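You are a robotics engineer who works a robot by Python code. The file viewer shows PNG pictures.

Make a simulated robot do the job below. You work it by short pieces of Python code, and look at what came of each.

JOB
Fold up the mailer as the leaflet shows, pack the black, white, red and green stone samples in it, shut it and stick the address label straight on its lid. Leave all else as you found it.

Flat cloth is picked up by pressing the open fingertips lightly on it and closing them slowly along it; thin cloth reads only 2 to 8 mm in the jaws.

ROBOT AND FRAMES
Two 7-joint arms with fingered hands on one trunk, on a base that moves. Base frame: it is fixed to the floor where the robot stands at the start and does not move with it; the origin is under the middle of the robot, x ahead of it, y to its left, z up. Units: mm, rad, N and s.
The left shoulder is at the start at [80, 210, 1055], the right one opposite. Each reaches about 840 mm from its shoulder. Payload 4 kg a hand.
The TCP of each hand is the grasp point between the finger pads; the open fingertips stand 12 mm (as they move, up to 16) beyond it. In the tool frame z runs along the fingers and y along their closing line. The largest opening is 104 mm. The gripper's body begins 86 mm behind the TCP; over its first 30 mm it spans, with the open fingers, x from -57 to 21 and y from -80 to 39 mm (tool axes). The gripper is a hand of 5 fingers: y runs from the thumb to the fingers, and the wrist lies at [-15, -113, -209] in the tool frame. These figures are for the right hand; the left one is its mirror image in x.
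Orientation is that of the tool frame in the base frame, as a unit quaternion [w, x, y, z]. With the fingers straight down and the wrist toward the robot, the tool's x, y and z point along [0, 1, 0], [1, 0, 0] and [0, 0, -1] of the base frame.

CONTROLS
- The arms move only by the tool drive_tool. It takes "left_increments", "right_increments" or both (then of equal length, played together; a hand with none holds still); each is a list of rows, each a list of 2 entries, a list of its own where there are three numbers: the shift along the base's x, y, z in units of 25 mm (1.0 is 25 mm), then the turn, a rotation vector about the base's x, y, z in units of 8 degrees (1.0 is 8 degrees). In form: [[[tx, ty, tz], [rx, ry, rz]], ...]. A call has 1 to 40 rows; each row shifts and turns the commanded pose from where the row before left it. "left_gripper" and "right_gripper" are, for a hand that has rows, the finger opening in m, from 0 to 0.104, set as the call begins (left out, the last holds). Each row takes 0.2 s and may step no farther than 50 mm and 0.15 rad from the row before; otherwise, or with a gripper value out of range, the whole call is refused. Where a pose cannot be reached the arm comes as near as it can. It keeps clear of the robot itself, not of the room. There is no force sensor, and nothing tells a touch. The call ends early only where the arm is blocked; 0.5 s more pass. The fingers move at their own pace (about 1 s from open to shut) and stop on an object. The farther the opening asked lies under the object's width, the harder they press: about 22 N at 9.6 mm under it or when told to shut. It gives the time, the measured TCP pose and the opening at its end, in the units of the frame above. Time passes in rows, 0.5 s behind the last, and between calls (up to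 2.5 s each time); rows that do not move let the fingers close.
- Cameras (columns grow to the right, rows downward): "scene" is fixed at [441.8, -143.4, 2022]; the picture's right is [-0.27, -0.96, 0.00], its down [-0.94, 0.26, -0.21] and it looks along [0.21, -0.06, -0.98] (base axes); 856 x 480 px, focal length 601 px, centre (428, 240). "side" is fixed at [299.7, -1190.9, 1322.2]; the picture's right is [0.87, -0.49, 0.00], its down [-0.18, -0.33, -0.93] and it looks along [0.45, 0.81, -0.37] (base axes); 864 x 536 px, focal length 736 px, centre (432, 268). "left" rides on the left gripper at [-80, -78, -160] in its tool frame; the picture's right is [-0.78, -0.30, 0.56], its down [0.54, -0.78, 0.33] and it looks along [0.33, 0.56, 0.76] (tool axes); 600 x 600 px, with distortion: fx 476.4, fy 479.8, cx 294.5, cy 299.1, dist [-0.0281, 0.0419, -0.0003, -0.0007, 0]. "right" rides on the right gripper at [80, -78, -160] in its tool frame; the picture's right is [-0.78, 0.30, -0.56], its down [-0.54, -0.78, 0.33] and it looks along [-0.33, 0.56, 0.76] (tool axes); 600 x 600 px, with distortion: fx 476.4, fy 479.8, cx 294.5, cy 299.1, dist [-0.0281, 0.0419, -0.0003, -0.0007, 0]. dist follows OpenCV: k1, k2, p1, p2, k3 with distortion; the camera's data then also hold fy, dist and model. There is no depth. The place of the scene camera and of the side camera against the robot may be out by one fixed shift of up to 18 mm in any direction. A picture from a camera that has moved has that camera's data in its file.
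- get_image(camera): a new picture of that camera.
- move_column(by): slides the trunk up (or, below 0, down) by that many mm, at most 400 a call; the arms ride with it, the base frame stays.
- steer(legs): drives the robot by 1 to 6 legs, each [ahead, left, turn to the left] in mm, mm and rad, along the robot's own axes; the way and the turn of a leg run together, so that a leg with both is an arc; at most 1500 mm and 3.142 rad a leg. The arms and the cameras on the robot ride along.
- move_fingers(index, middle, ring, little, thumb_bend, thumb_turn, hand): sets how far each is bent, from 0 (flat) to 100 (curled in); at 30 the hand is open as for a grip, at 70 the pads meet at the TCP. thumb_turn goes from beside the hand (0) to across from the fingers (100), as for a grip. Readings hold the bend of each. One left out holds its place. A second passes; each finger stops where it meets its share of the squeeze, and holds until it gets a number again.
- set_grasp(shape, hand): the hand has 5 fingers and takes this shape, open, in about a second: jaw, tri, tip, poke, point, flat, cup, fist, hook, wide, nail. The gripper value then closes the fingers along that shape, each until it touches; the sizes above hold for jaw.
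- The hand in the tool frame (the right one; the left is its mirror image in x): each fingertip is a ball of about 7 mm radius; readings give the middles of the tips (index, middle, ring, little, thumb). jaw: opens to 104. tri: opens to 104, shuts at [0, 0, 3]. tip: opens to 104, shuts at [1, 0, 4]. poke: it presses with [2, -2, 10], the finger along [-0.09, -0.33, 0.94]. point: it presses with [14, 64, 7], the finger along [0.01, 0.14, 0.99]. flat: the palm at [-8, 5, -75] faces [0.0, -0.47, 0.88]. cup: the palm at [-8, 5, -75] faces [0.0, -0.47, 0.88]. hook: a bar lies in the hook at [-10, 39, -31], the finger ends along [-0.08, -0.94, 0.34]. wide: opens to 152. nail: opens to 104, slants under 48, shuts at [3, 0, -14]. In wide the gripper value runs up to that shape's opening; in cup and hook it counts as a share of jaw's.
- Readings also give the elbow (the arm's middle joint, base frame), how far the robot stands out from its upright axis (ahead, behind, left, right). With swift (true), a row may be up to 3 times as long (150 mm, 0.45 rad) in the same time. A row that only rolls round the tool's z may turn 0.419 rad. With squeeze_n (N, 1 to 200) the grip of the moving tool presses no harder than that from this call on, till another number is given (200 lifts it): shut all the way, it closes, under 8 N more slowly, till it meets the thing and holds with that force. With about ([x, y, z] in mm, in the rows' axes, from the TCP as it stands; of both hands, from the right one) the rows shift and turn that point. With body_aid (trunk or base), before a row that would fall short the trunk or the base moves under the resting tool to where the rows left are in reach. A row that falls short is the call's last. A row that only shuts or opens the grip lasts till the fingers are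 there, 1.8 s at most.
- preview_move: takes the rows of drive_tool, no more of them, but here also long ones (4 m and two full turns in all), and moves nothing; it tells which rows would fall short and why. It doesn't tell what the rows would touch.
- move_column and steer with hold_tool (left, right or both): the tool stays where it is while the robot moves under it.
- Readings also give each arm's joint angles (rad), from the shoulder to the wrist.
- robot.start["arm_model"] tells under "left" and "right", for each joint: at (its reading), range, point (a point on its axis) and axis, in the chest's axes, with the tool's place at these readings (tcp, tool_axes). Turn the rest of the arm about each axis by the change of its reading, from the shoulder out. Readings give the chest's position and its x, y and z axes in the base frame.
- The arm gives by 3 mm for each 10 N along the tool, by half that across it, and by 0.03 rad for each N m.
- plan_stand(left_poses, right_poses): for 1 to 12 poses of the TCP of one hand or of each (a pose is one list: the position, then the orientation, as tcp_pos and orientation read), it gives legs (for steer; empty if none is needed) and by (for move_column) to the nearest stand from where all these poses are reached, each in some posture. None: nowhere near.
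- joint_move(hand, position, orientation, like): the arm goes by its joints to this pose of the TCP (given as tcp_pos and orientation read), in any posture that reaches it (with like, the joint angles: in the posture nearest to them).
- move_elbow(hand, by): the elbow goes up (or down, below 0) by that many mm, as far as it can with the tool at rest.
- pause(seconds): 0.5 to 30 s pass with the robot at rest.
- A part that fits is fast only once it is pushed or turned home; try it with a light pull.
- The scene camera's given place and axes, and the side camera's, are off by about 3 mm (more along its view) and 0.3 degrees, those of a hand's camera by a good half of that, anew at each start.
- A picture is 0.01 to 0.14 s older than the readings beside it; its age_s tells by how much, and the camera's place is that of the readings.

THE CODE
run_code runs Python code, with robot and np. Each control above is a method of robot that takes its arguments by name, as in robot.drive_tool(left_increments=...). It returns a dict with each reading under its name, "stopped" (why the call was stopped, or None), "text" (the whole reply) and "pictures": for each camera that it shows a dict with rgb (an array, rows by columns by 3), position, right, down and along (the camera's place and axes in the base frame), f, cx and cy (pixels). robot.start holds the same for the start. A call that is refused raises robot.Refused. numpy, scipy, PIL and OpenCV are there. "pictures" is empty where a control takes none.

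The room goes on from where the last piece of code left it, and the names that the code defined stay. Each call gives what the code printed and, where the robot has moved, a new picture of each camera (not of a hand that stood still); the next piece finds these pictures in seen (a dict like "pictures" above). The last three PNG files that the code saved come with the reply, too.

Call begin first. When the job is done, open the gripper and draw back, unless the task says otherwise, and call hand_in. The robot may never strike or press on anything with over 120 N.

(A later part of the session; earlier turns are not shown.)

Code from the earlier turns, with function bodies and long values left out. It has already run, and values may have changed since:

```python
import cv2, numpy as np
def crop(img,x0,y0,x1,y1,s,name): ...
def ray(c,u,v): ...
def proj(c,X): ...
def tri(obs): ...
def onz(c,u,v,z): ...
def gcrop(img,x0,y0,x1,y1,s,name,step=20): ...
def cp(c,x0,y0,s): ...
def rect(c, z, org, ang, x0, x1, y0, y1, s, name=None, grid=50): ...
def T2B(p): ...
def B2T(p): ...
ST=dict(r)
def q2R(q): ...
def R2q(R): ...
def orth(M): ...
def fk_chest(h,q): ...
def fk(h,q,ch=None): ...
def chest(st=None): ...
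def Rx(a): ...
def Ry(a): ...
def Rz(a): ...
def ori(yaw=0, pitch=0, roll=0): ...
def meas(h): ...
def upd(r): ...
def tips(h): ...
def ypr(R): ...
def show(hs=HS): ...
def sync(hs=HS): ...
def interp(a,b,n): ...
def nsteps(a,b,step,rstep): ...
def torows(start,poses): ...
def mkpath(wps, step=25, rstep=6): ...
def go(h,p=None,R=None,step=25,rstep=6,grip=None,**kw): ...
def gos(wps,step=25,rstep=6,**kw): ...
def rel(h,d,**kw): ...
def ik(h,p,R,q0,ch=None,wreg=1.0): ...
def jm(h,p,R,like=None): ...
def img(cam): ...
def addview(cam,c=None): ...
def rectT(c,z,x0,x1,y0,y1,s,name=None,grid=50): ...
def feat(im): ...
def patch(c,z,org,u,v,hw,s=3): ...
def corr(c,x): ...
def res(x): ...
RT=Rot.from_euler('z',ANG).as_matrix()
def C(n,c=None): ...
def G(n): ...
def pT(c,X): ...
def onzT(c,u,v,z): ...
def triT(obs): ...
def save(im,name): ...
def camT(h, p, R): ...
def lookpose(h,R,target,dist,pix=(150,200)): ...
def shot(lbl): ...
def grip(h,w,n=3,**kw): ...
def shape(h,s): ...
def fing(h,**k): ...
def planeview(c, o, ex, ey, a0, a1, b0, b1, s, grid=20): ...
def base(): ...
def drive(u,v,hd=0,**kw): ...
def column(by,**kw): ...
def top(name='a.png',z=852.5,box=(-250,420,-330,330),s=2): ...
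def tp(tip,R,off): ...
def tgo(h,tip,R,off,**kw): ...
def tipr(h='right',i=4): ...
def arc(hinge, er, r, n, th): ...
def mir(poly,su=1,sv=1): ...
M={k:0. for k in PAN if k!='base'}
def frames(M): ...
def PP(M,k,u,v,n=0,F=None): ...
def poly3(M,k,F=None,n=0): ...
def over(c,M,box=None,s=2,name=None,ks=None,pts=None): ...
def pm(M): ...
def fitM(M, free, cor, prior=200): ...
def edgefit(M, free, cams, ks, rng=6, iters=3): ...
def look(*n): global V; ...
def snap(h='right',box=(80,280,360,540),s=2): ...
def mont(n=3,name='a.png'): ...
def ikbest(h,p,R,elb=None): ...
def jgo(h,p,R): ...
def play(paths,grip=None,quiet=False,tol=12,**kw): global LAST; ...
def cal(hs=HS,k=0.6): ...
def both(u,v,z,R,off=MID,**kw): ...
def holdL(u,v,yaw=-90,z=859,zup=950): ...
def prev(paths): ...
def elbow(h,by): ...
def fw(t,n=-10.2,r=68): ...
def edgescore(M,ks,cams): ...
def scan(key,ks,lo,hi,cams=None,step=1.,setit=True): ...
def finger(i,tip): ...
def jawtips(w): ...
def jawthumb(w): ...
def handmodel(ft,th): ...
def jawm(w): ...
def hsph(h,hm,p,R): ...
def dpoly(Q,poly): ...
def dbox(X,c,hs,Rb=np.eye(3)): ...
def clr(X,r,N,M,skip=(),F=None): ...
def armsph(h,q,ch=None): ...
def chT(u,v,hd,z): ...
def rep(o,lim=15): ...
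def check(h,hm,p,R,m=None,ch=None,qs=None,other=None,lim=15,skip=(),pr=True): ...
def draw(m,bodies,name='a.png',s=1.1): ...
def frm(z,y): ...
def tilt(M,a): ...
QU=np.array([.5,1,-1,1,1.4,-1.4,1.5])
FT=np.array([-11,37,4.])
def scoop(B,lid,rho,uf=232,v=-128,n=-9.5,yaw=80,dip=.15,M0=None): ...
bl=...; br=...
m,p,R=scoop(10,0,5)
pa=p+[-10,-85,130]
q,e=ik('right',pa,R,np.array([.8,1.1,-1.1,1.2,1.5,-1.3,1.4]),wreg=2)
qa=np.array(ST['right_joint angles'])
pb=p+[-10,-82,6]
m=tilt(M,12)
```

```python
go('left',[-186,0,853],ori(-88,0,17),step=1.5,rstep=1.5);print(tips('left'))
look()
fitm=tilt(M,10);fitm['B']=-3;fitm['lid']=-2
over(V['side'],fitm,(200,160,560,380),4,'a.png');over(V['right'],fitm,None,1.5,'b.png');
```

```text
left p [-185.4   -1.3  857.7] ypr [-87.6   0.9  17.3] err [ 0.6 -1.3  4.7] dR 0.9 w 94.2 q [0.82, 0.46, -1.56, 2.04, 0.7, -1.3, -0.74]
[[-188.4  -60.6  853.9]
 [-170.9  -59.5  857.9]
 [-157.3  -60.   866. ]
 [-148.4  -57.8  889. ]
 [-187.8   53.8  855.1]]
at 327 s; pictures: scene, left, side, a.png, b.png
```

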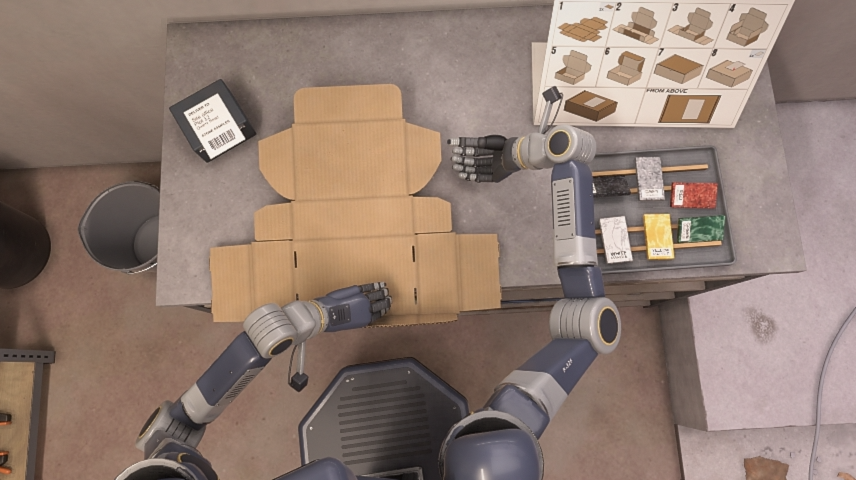

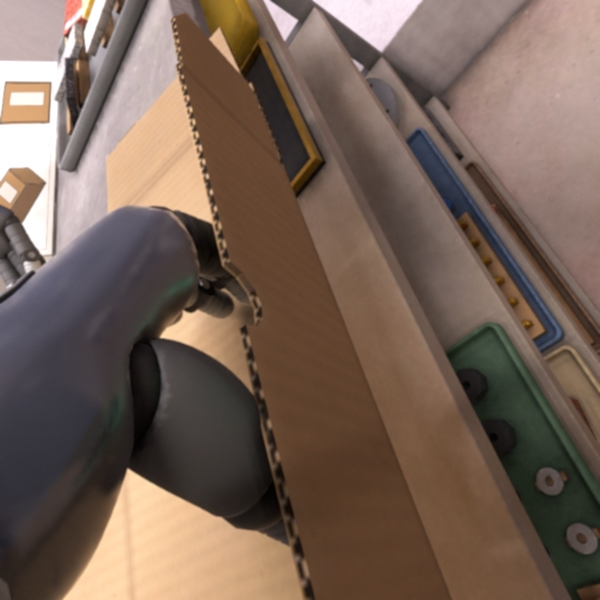

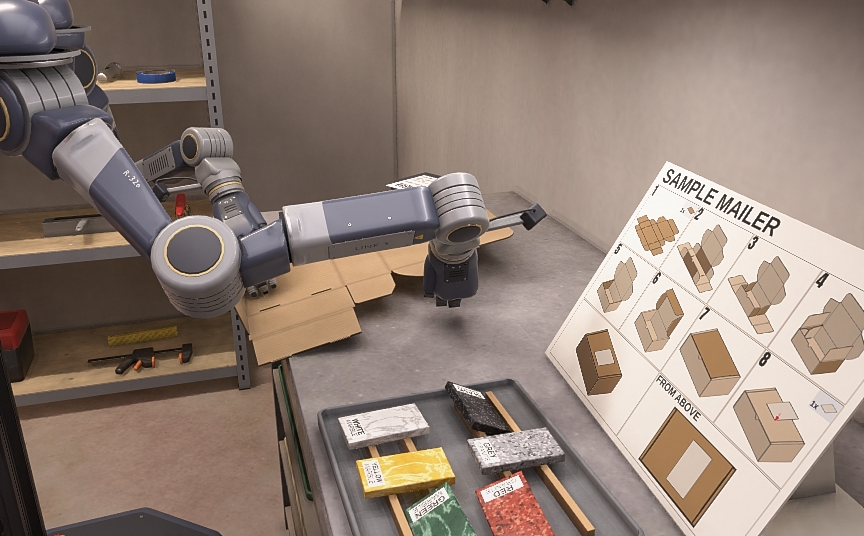

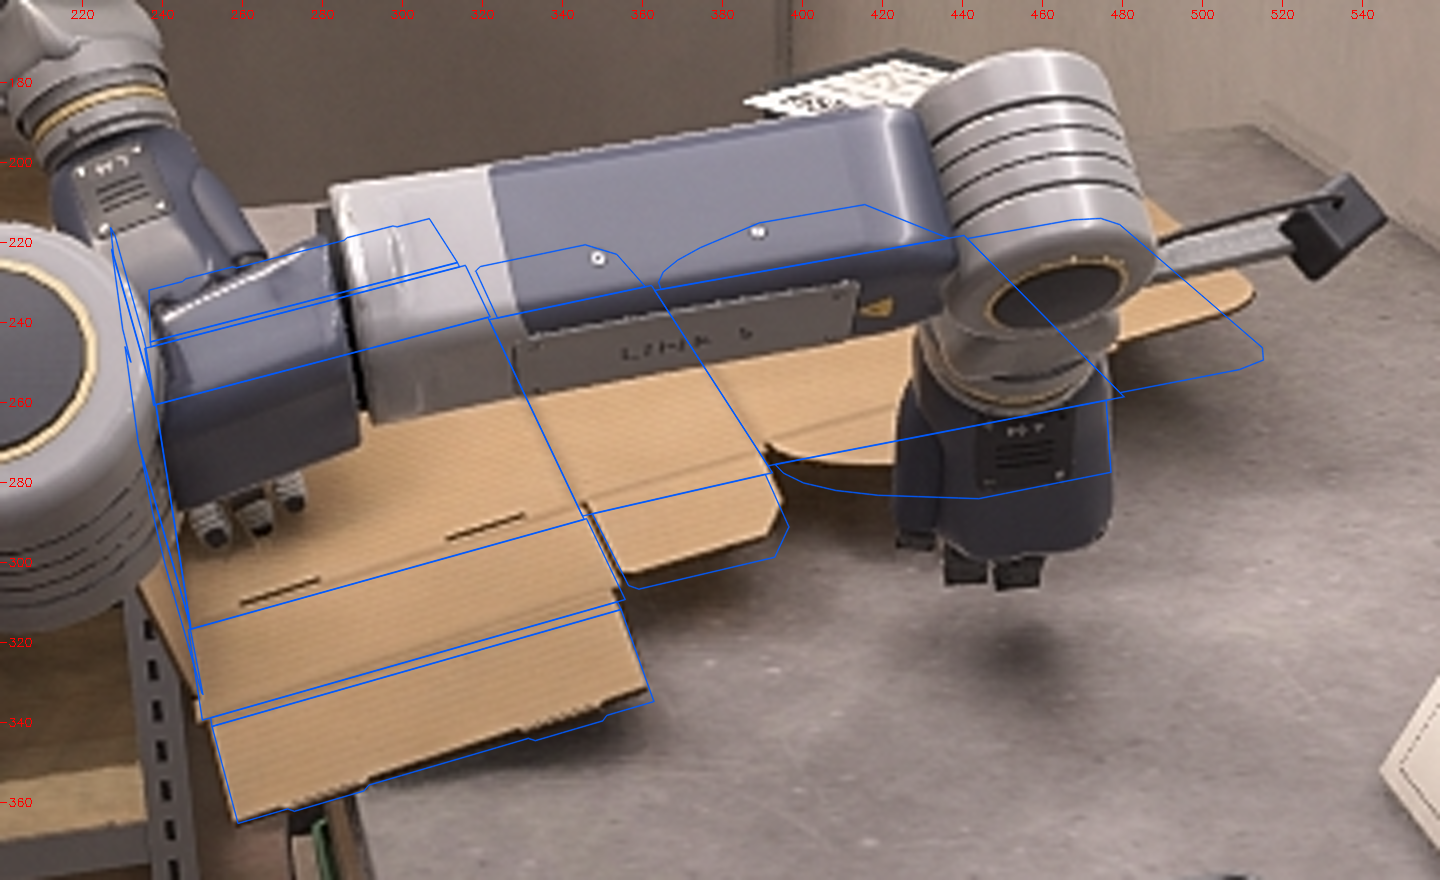

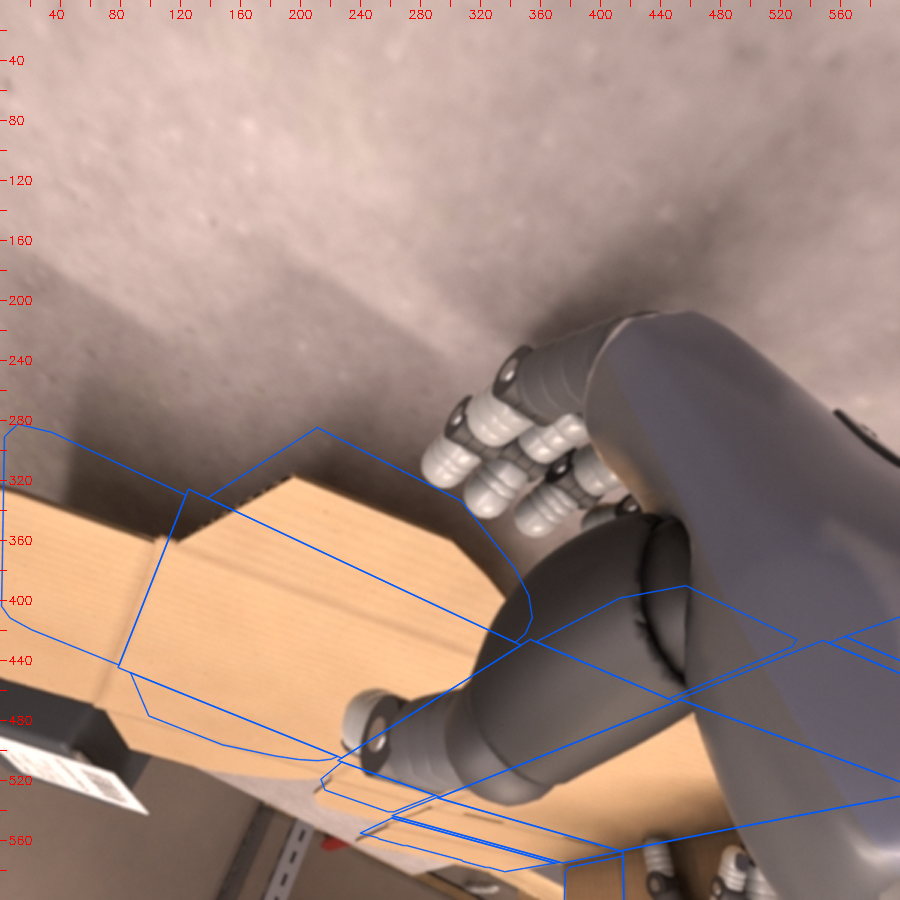

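```python
m,p,R=scoop(14,0,8,v=-132)
go('right',p+[-12,-80,0],R,step=15,quiet=True);go('right',p,R,step=15)
go('left',[-184,0,868],ori(-88,0,6),step=3,rstep=2.5,quiet=True)
go('left',[-170,5,890],ori(-88,0,0),step=10,quiet=True)
go('left',[-118,20,890],ori(-82,0,0),step=15,quiet=True);cal('left')
go('left',[-118,20,857],step=5)
look();M['B']=14
edgefit(M,['u','v','yaw'],[V['scene']],['rL','rR','sL','sR'],rng=6)
over(V['scene'],M,(190,60,520,360),3,'a.png');over(V['right'],M,None,1.5,'b.png');
```

```text
right p [ 111.7 -135.6  919. ] ypr [-100.3  -82.7    8.1] err [ 1.6 -0.4  1.2] dR 0.3 w 60.5 q [0.75, 0.99, -1.01, 1.01, 1.53, -1.31, 1.76]
left p [-116.8   20.   863. ] ypr [-81.9   1.2   0.5] err [ 1.2 -0.   6. ] dR 1.5 w 98.9 q [0.51, 0.7, -1.16, 1.66, 1.1, -1.39, -0.69]
n 42 med 0.16 {'u': -126.6, 'v': -2.3, 'yaw': 0.2}
at 336 s; pictures: scene, right, left, side, a.png, b.png
```

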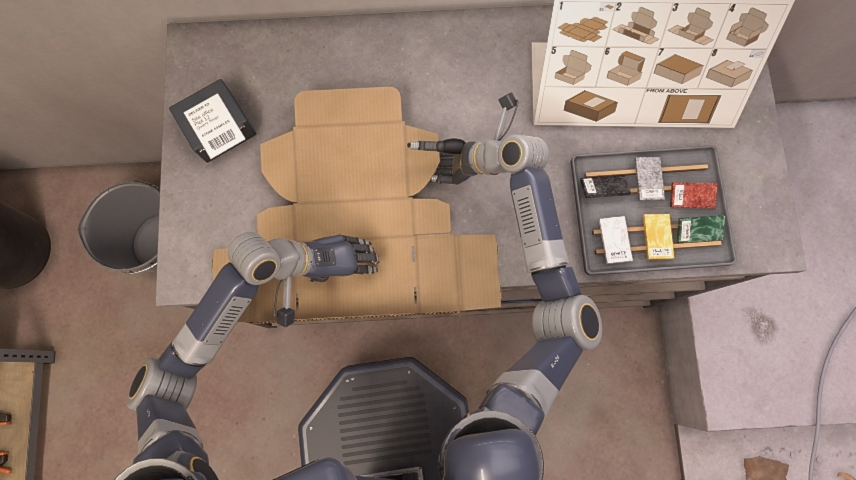

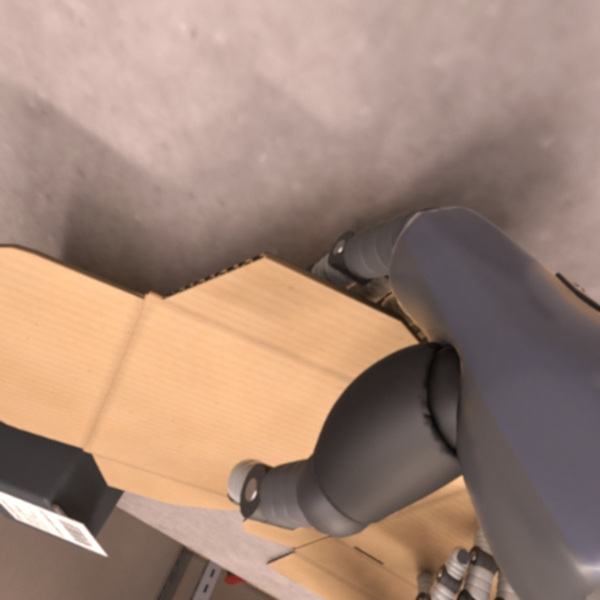

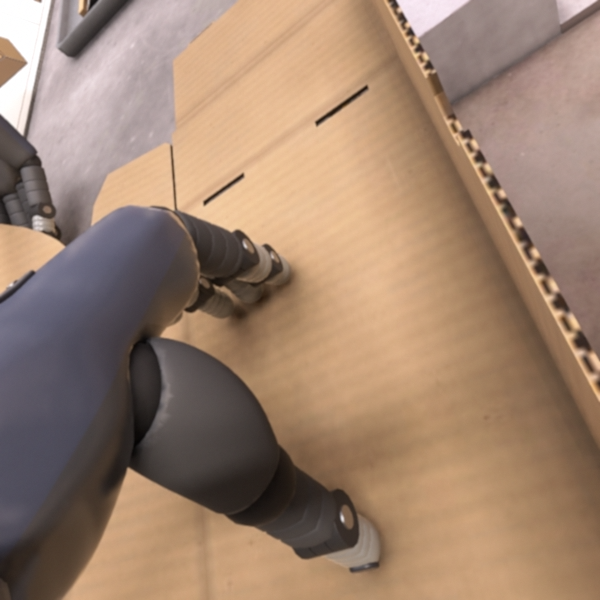

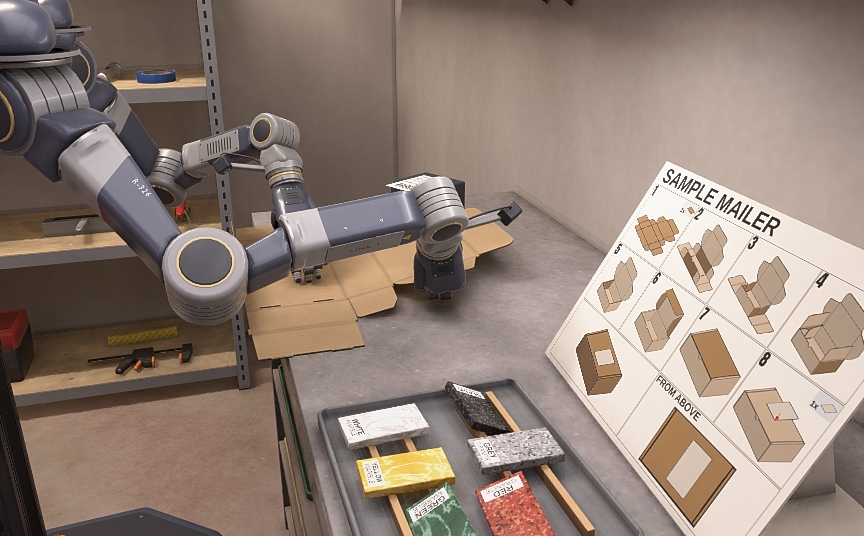

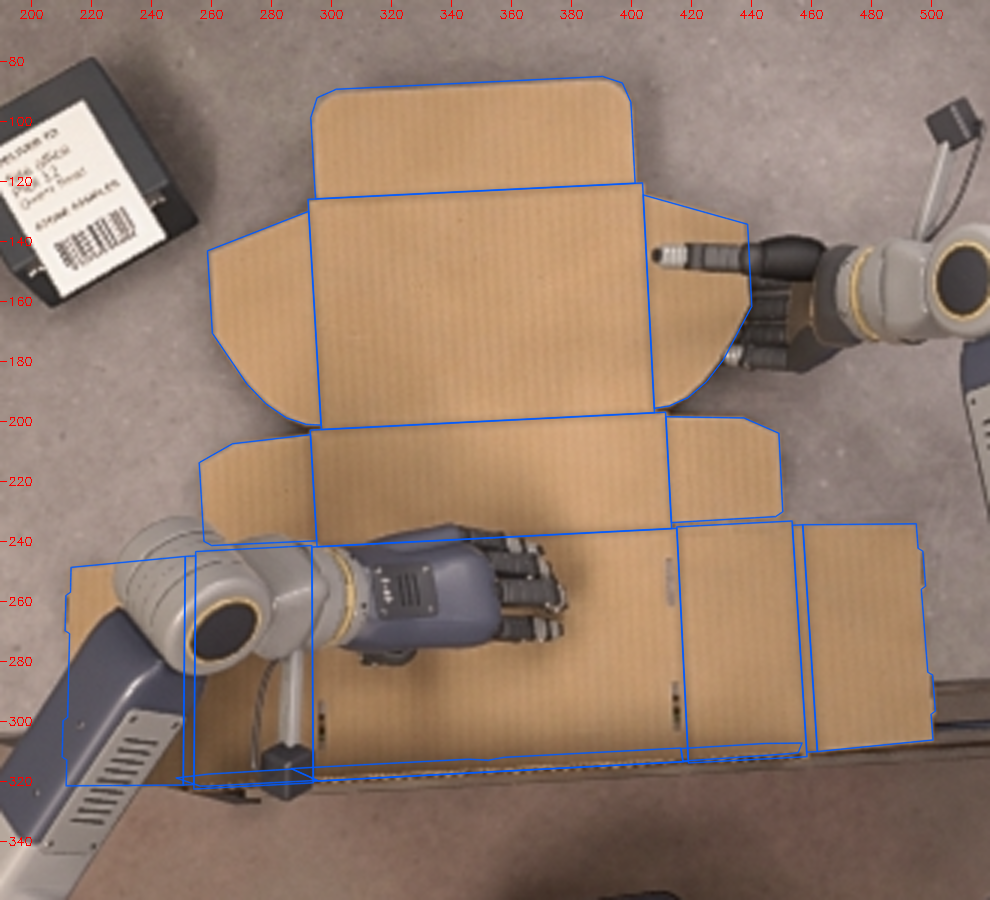

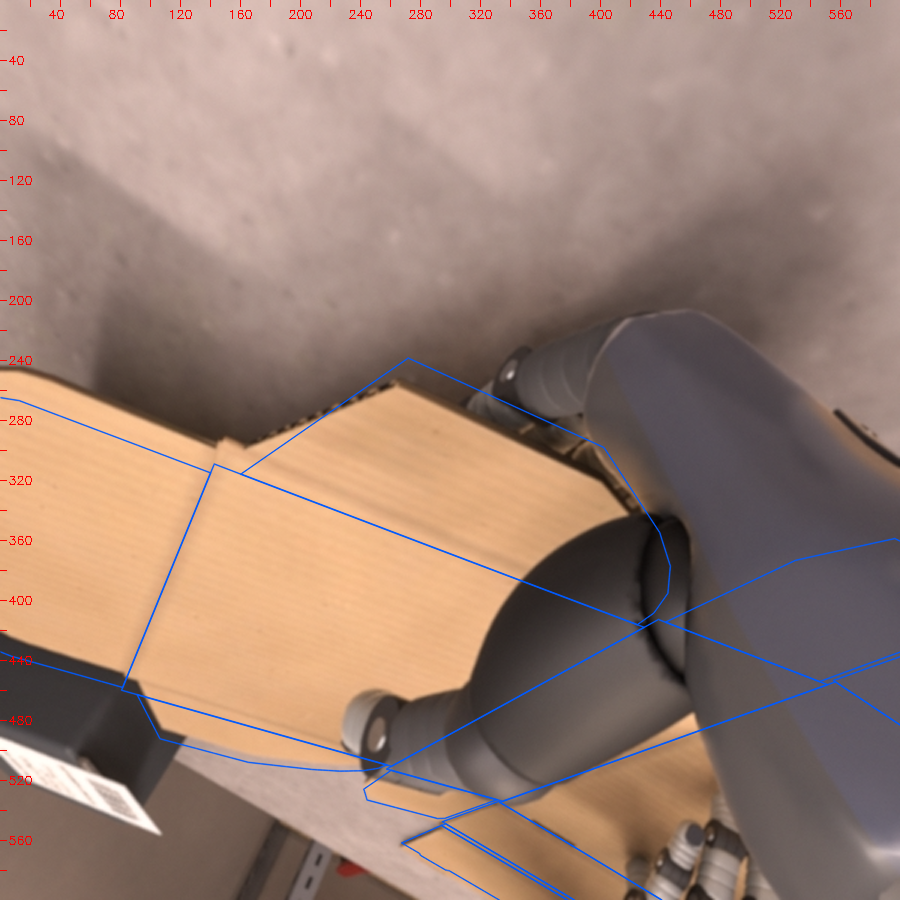

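```python
M['B']=0
def sc(B,v=-122): 
    lid=float(np.clip((B-10)*.6,0,14));return scoop(B,lid,min(B+lid-4,88),v=v,uf=228)[1:]
play({'right':[sc(B,v) for B,v in zip(np.arange(14,46,3),np.linspace(-130,-120,11))]});show(['left']);print(ST['right_fingertips'])
look();M['B']=42;M['lid']=12
scan('B',['eBR','eBL'],20,60,['scene','side']);scan('lid',['wL','tuck'],-10,40,['scene','side','right']);scan('wR',['wR'],-10,50,['scene','side','right'])
over(V['scene'],M,(190,60,520,360),3,'a.png');over(V['side'],M,(200,100,560,380),3,'b.png');
```

```text
right p [  31.8 -125.9  991.5] ypr [-107.1  -94.7   53.1] err [ 1.  -3.9 -0.5] dR 0.6 w 60.5 q [1.19, 0.48, -1.06, 1.7, 1.31, -0.99, 1.27]
left p [-116.9   19.4  863.3] ypr [-82.2   1.2   0.5] err [ 1.1 -0.6  6.3] dR 1.5 w 103.8 q [0.51, 0.7, -1.16, 1.66, 1.1, -1.39, -0.7]
[[5.7, 37.3, 3.4], [-10.8, 36.5, 4.4], [-27.5, 37.5, 0.1], [-43.8, 39.4, -12.0], [-0.3, -38.4, 2.8]]
B [(48.0, 16.9), (24.0, 0.2)]
lid [(4.0, 102.2), (27.0, -2.4), (31.0, -7.8)]
wR [(8.0, 21.5), (-10.0, 7.2), (-7.0, 6.9)]
at 338 s; pictures: scene, right, left, side, a.png, b.png
```

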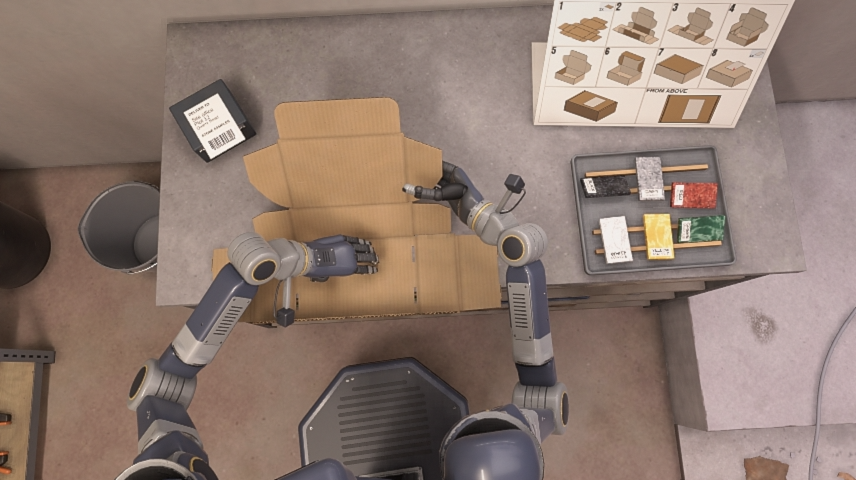

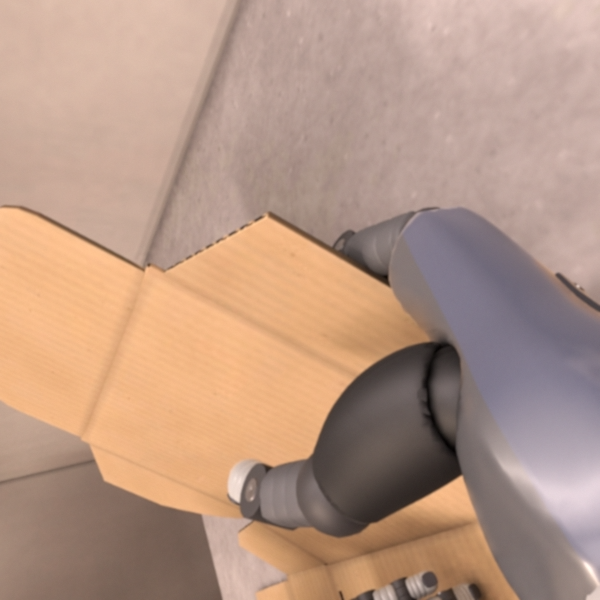

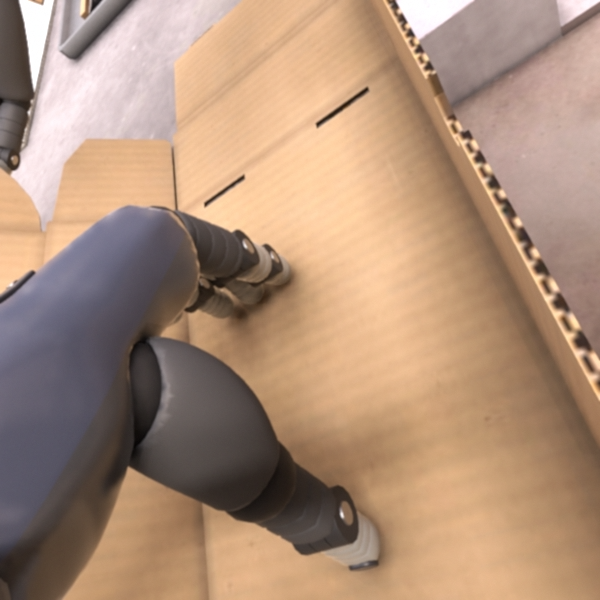

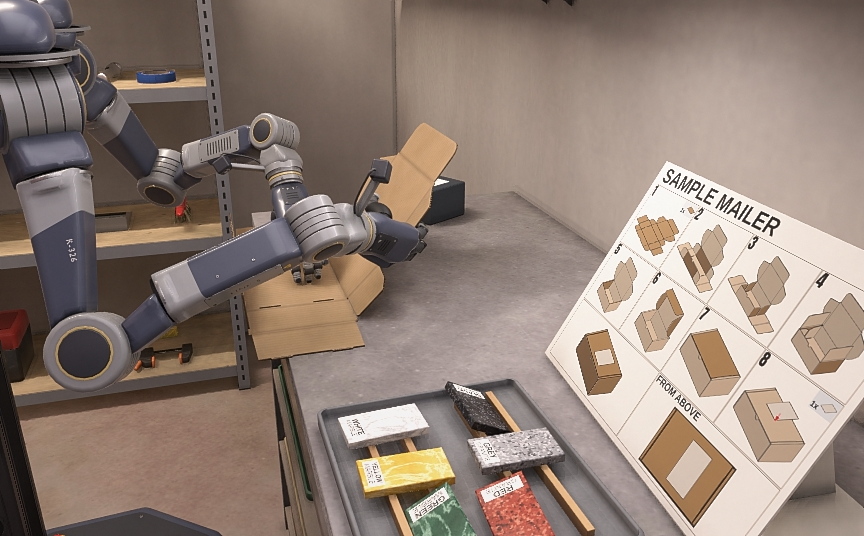

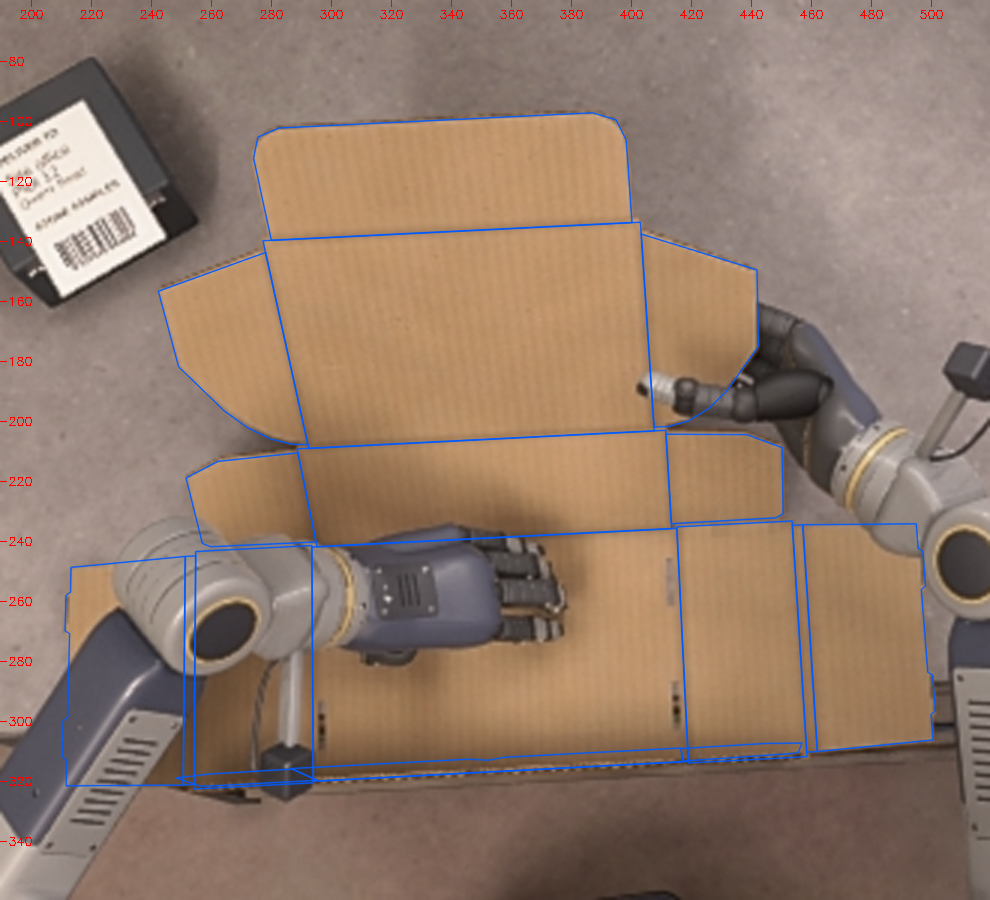

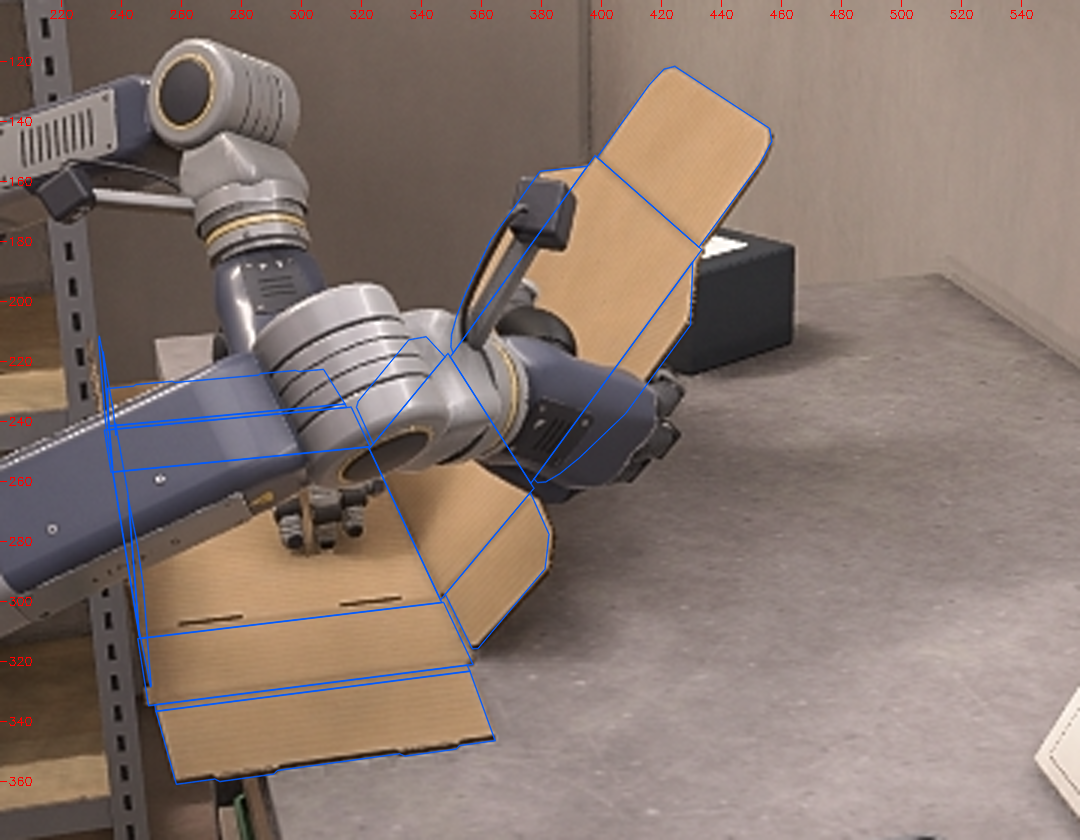

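```python
def now(h,hm,m=None,lim=25,skip=(),pr=True):
    p,R=meas(h);X,r,N=hsph(h,hm,p,R);Xa,ra,Na=armsph(h,np.array(ST[h+'_joint angles']));b=(np.vstack([X,Xa]),np.r_[r,ra],np.r_[N,Na])
    if pr: print(h,'now:',rep(clr(*b,m or M,skip),lim))
    return b
now('right',jawm(60),lim=80)
elbow('right',70)
def sc(B,v=-126): return scoop(B,5,min(B+3,85),v=v,uf=228)[1:]
m=dict(M);m['B']=86;m['lid']=5;now('left','jaw',m,40)
path=[sc(B) for B in np.arange(50,87,3)]
prev({'right':path})
play({'right':path});show(['left'])
look();M['B']=85
scan('B',['eBR','eBL','wL','tuck'],70,100,['scene','side']);scan('lid',['wL','tuck'],-10,40,['scene','side','right']);scan('wR',['wR'],-10,50,['scene','side','right'])
over(V['scene'],M,(190,60,520,360),3,'a.png');over(V['side'],M,(200,60,560,380),3,'b.png');
```

```text
right now: wR/f0d:1 lid/f1d:6 eBR/f3p:24 B/f3d:33 tuck/f0d:61 table/f3p:68
[-383.4 -434.4  995.7] [1.35, 0.87, -1.55, 1.7, 1.63, -0.6, 1.33]
left now: base/td:-2 table/td:1 B/f3d:12 lid/palm:15 wL/wrist:17 tuck/wrist:25 sL/td:34
every row is in reach
right fingertips at the last pose, as now bent (base frame): [[718.0, -194.0, 1017.0], [717.0, -189.0, 1001.0], [716.0, -190.0, 984.0], [713.0, -199.0, 966.0], [648.0, -166.0, 1020.0]]
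right p [ -67.6 -129.9 1015.6] ypr [-153.4 -144.6   78.9] err [ 2.4 -1.5  0.3] dR 0.2 w 60.6 q [1.86, 0.8, -2.01, 1.89, 2.56, -0.46, -0.11]
left p [-116.3   19.2  863.2] ypr [-82.    1.1   0.5] err [ 1.7 -0.8  6.2] dR 1.4 w 96.1 q [0.51, 0.7, -1.16, 1.66, 1.1, -1.39, -0.7]
B [(84.0, 75.6), (99.0, 27.3), (96.0, 12.2)]
lid [(4.0, 68.6), (39.0, 33.3), (34.0, 29.2)]
wR [(13.0, 23.7), (-6.0, 2.8), (-8.0, 2.5)]
at 343 s; pictures: scene, right, left, side, a.png, b.png
```

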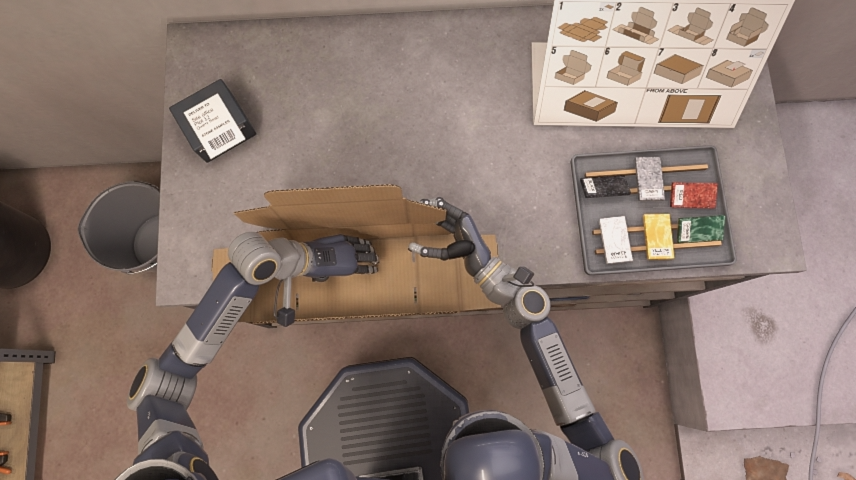

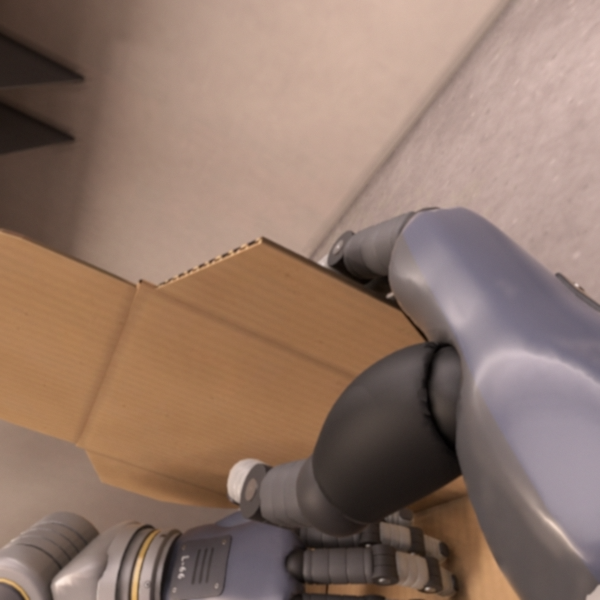

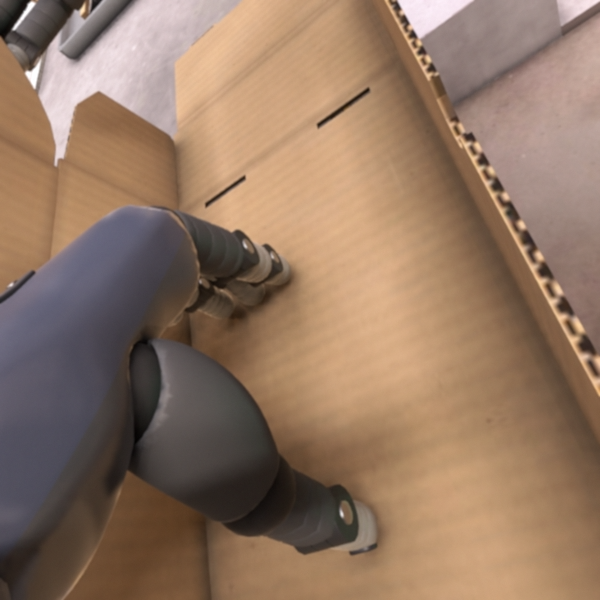

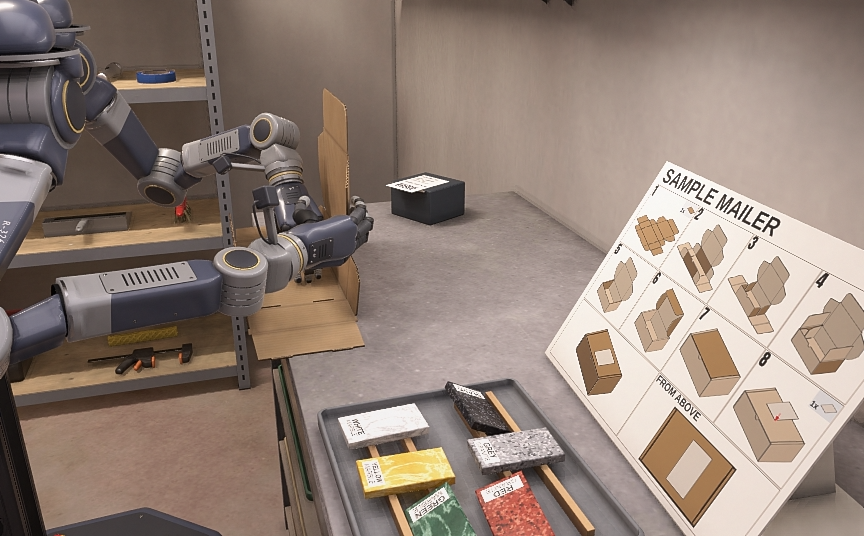

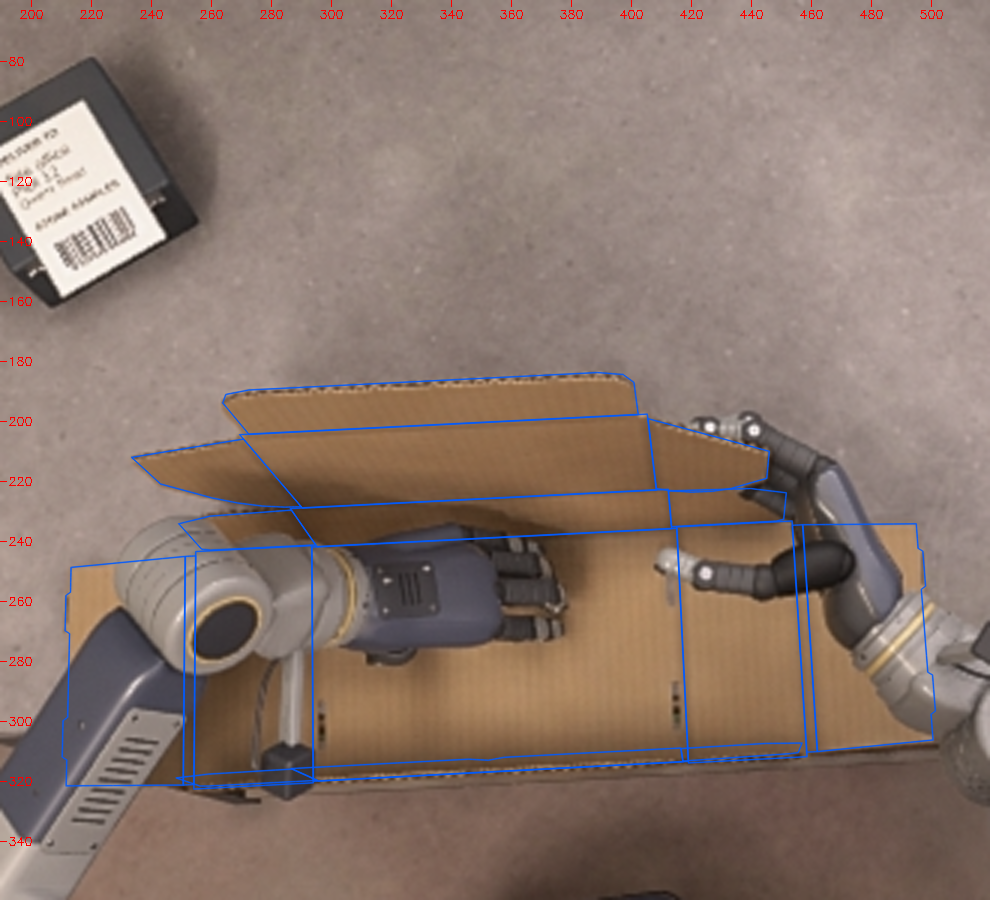

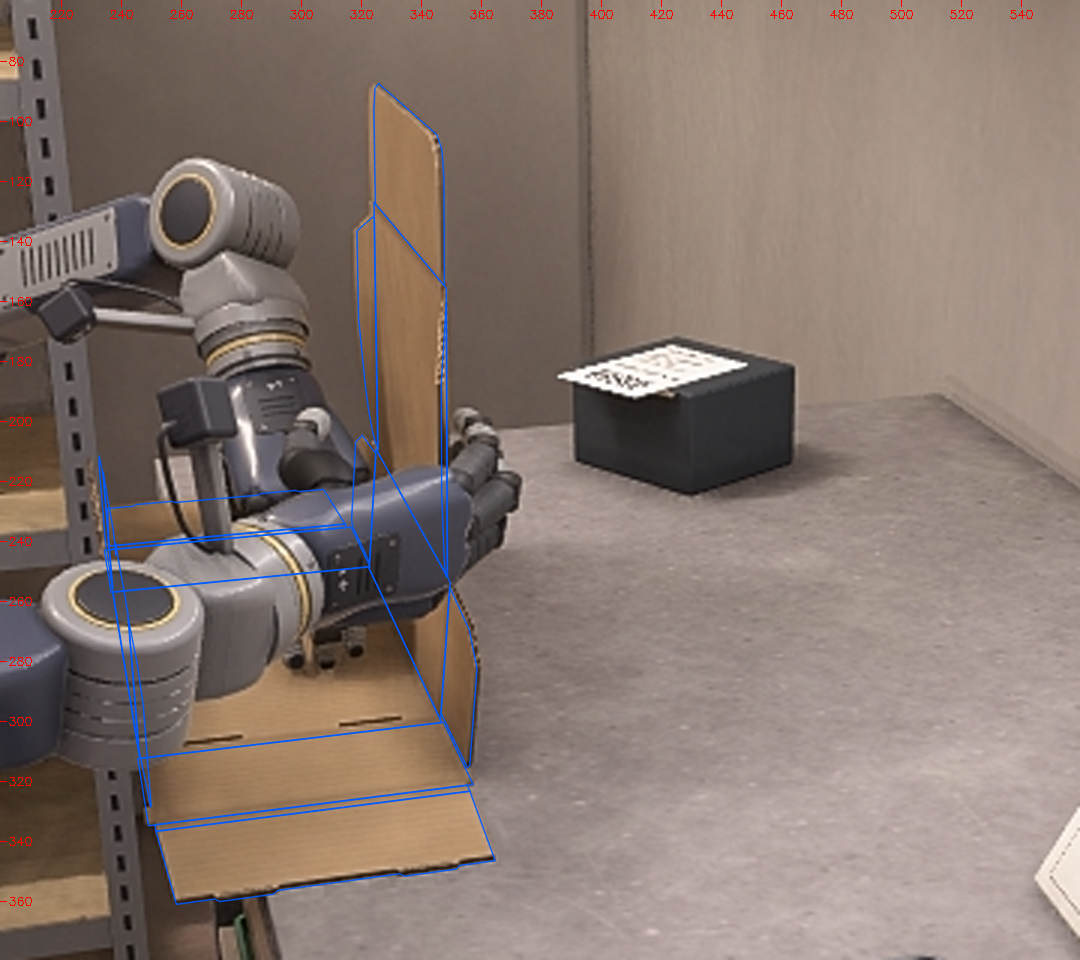

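```python
play({'right':[sc(B) for B in np.arange(82,41,-4)]},quiet=True)
rel('right',[0,-85,10]);
look();M['B']=52;M['lid']=0;M['wR']=0
scan('B',['eBR','eBL','wL','tuck'],35,75,['scene','side']);scan('lid',['wL','tuck'],-10,20,['scene','side','right']);scan('B',['eBR','eBL'],35,75,['scene','side'],setit=False);scan('wR',['wR'],-10,30,['scene','side','right'])
over(V['scene'],M,(190,60,520,360),3,'a.png');over(V['side'],M,(200,60,560,380),3,'b.png');
```

```text
right p [  47.4 -213.7  992.1] ypr [-104.1  -91.6   43.9] err [-0.2 -0.7 -1.5] dR 0.3 w 60.9 q [1.36, 1.31, -1.76, 1.49, 2.43, -0.61, 0.97]
B [(51.0, 106.1), (37.0, 0.0), (38.0, 0.0)]
lid [(1.0, 94.3)]
B [(51.0, 19.1), (69.0, -0.6)]
wR [(-1.0, 23.7), (23.0, 0.8)]
at 351 s; pictures: scene, right, left, side, a.png, b.png
```

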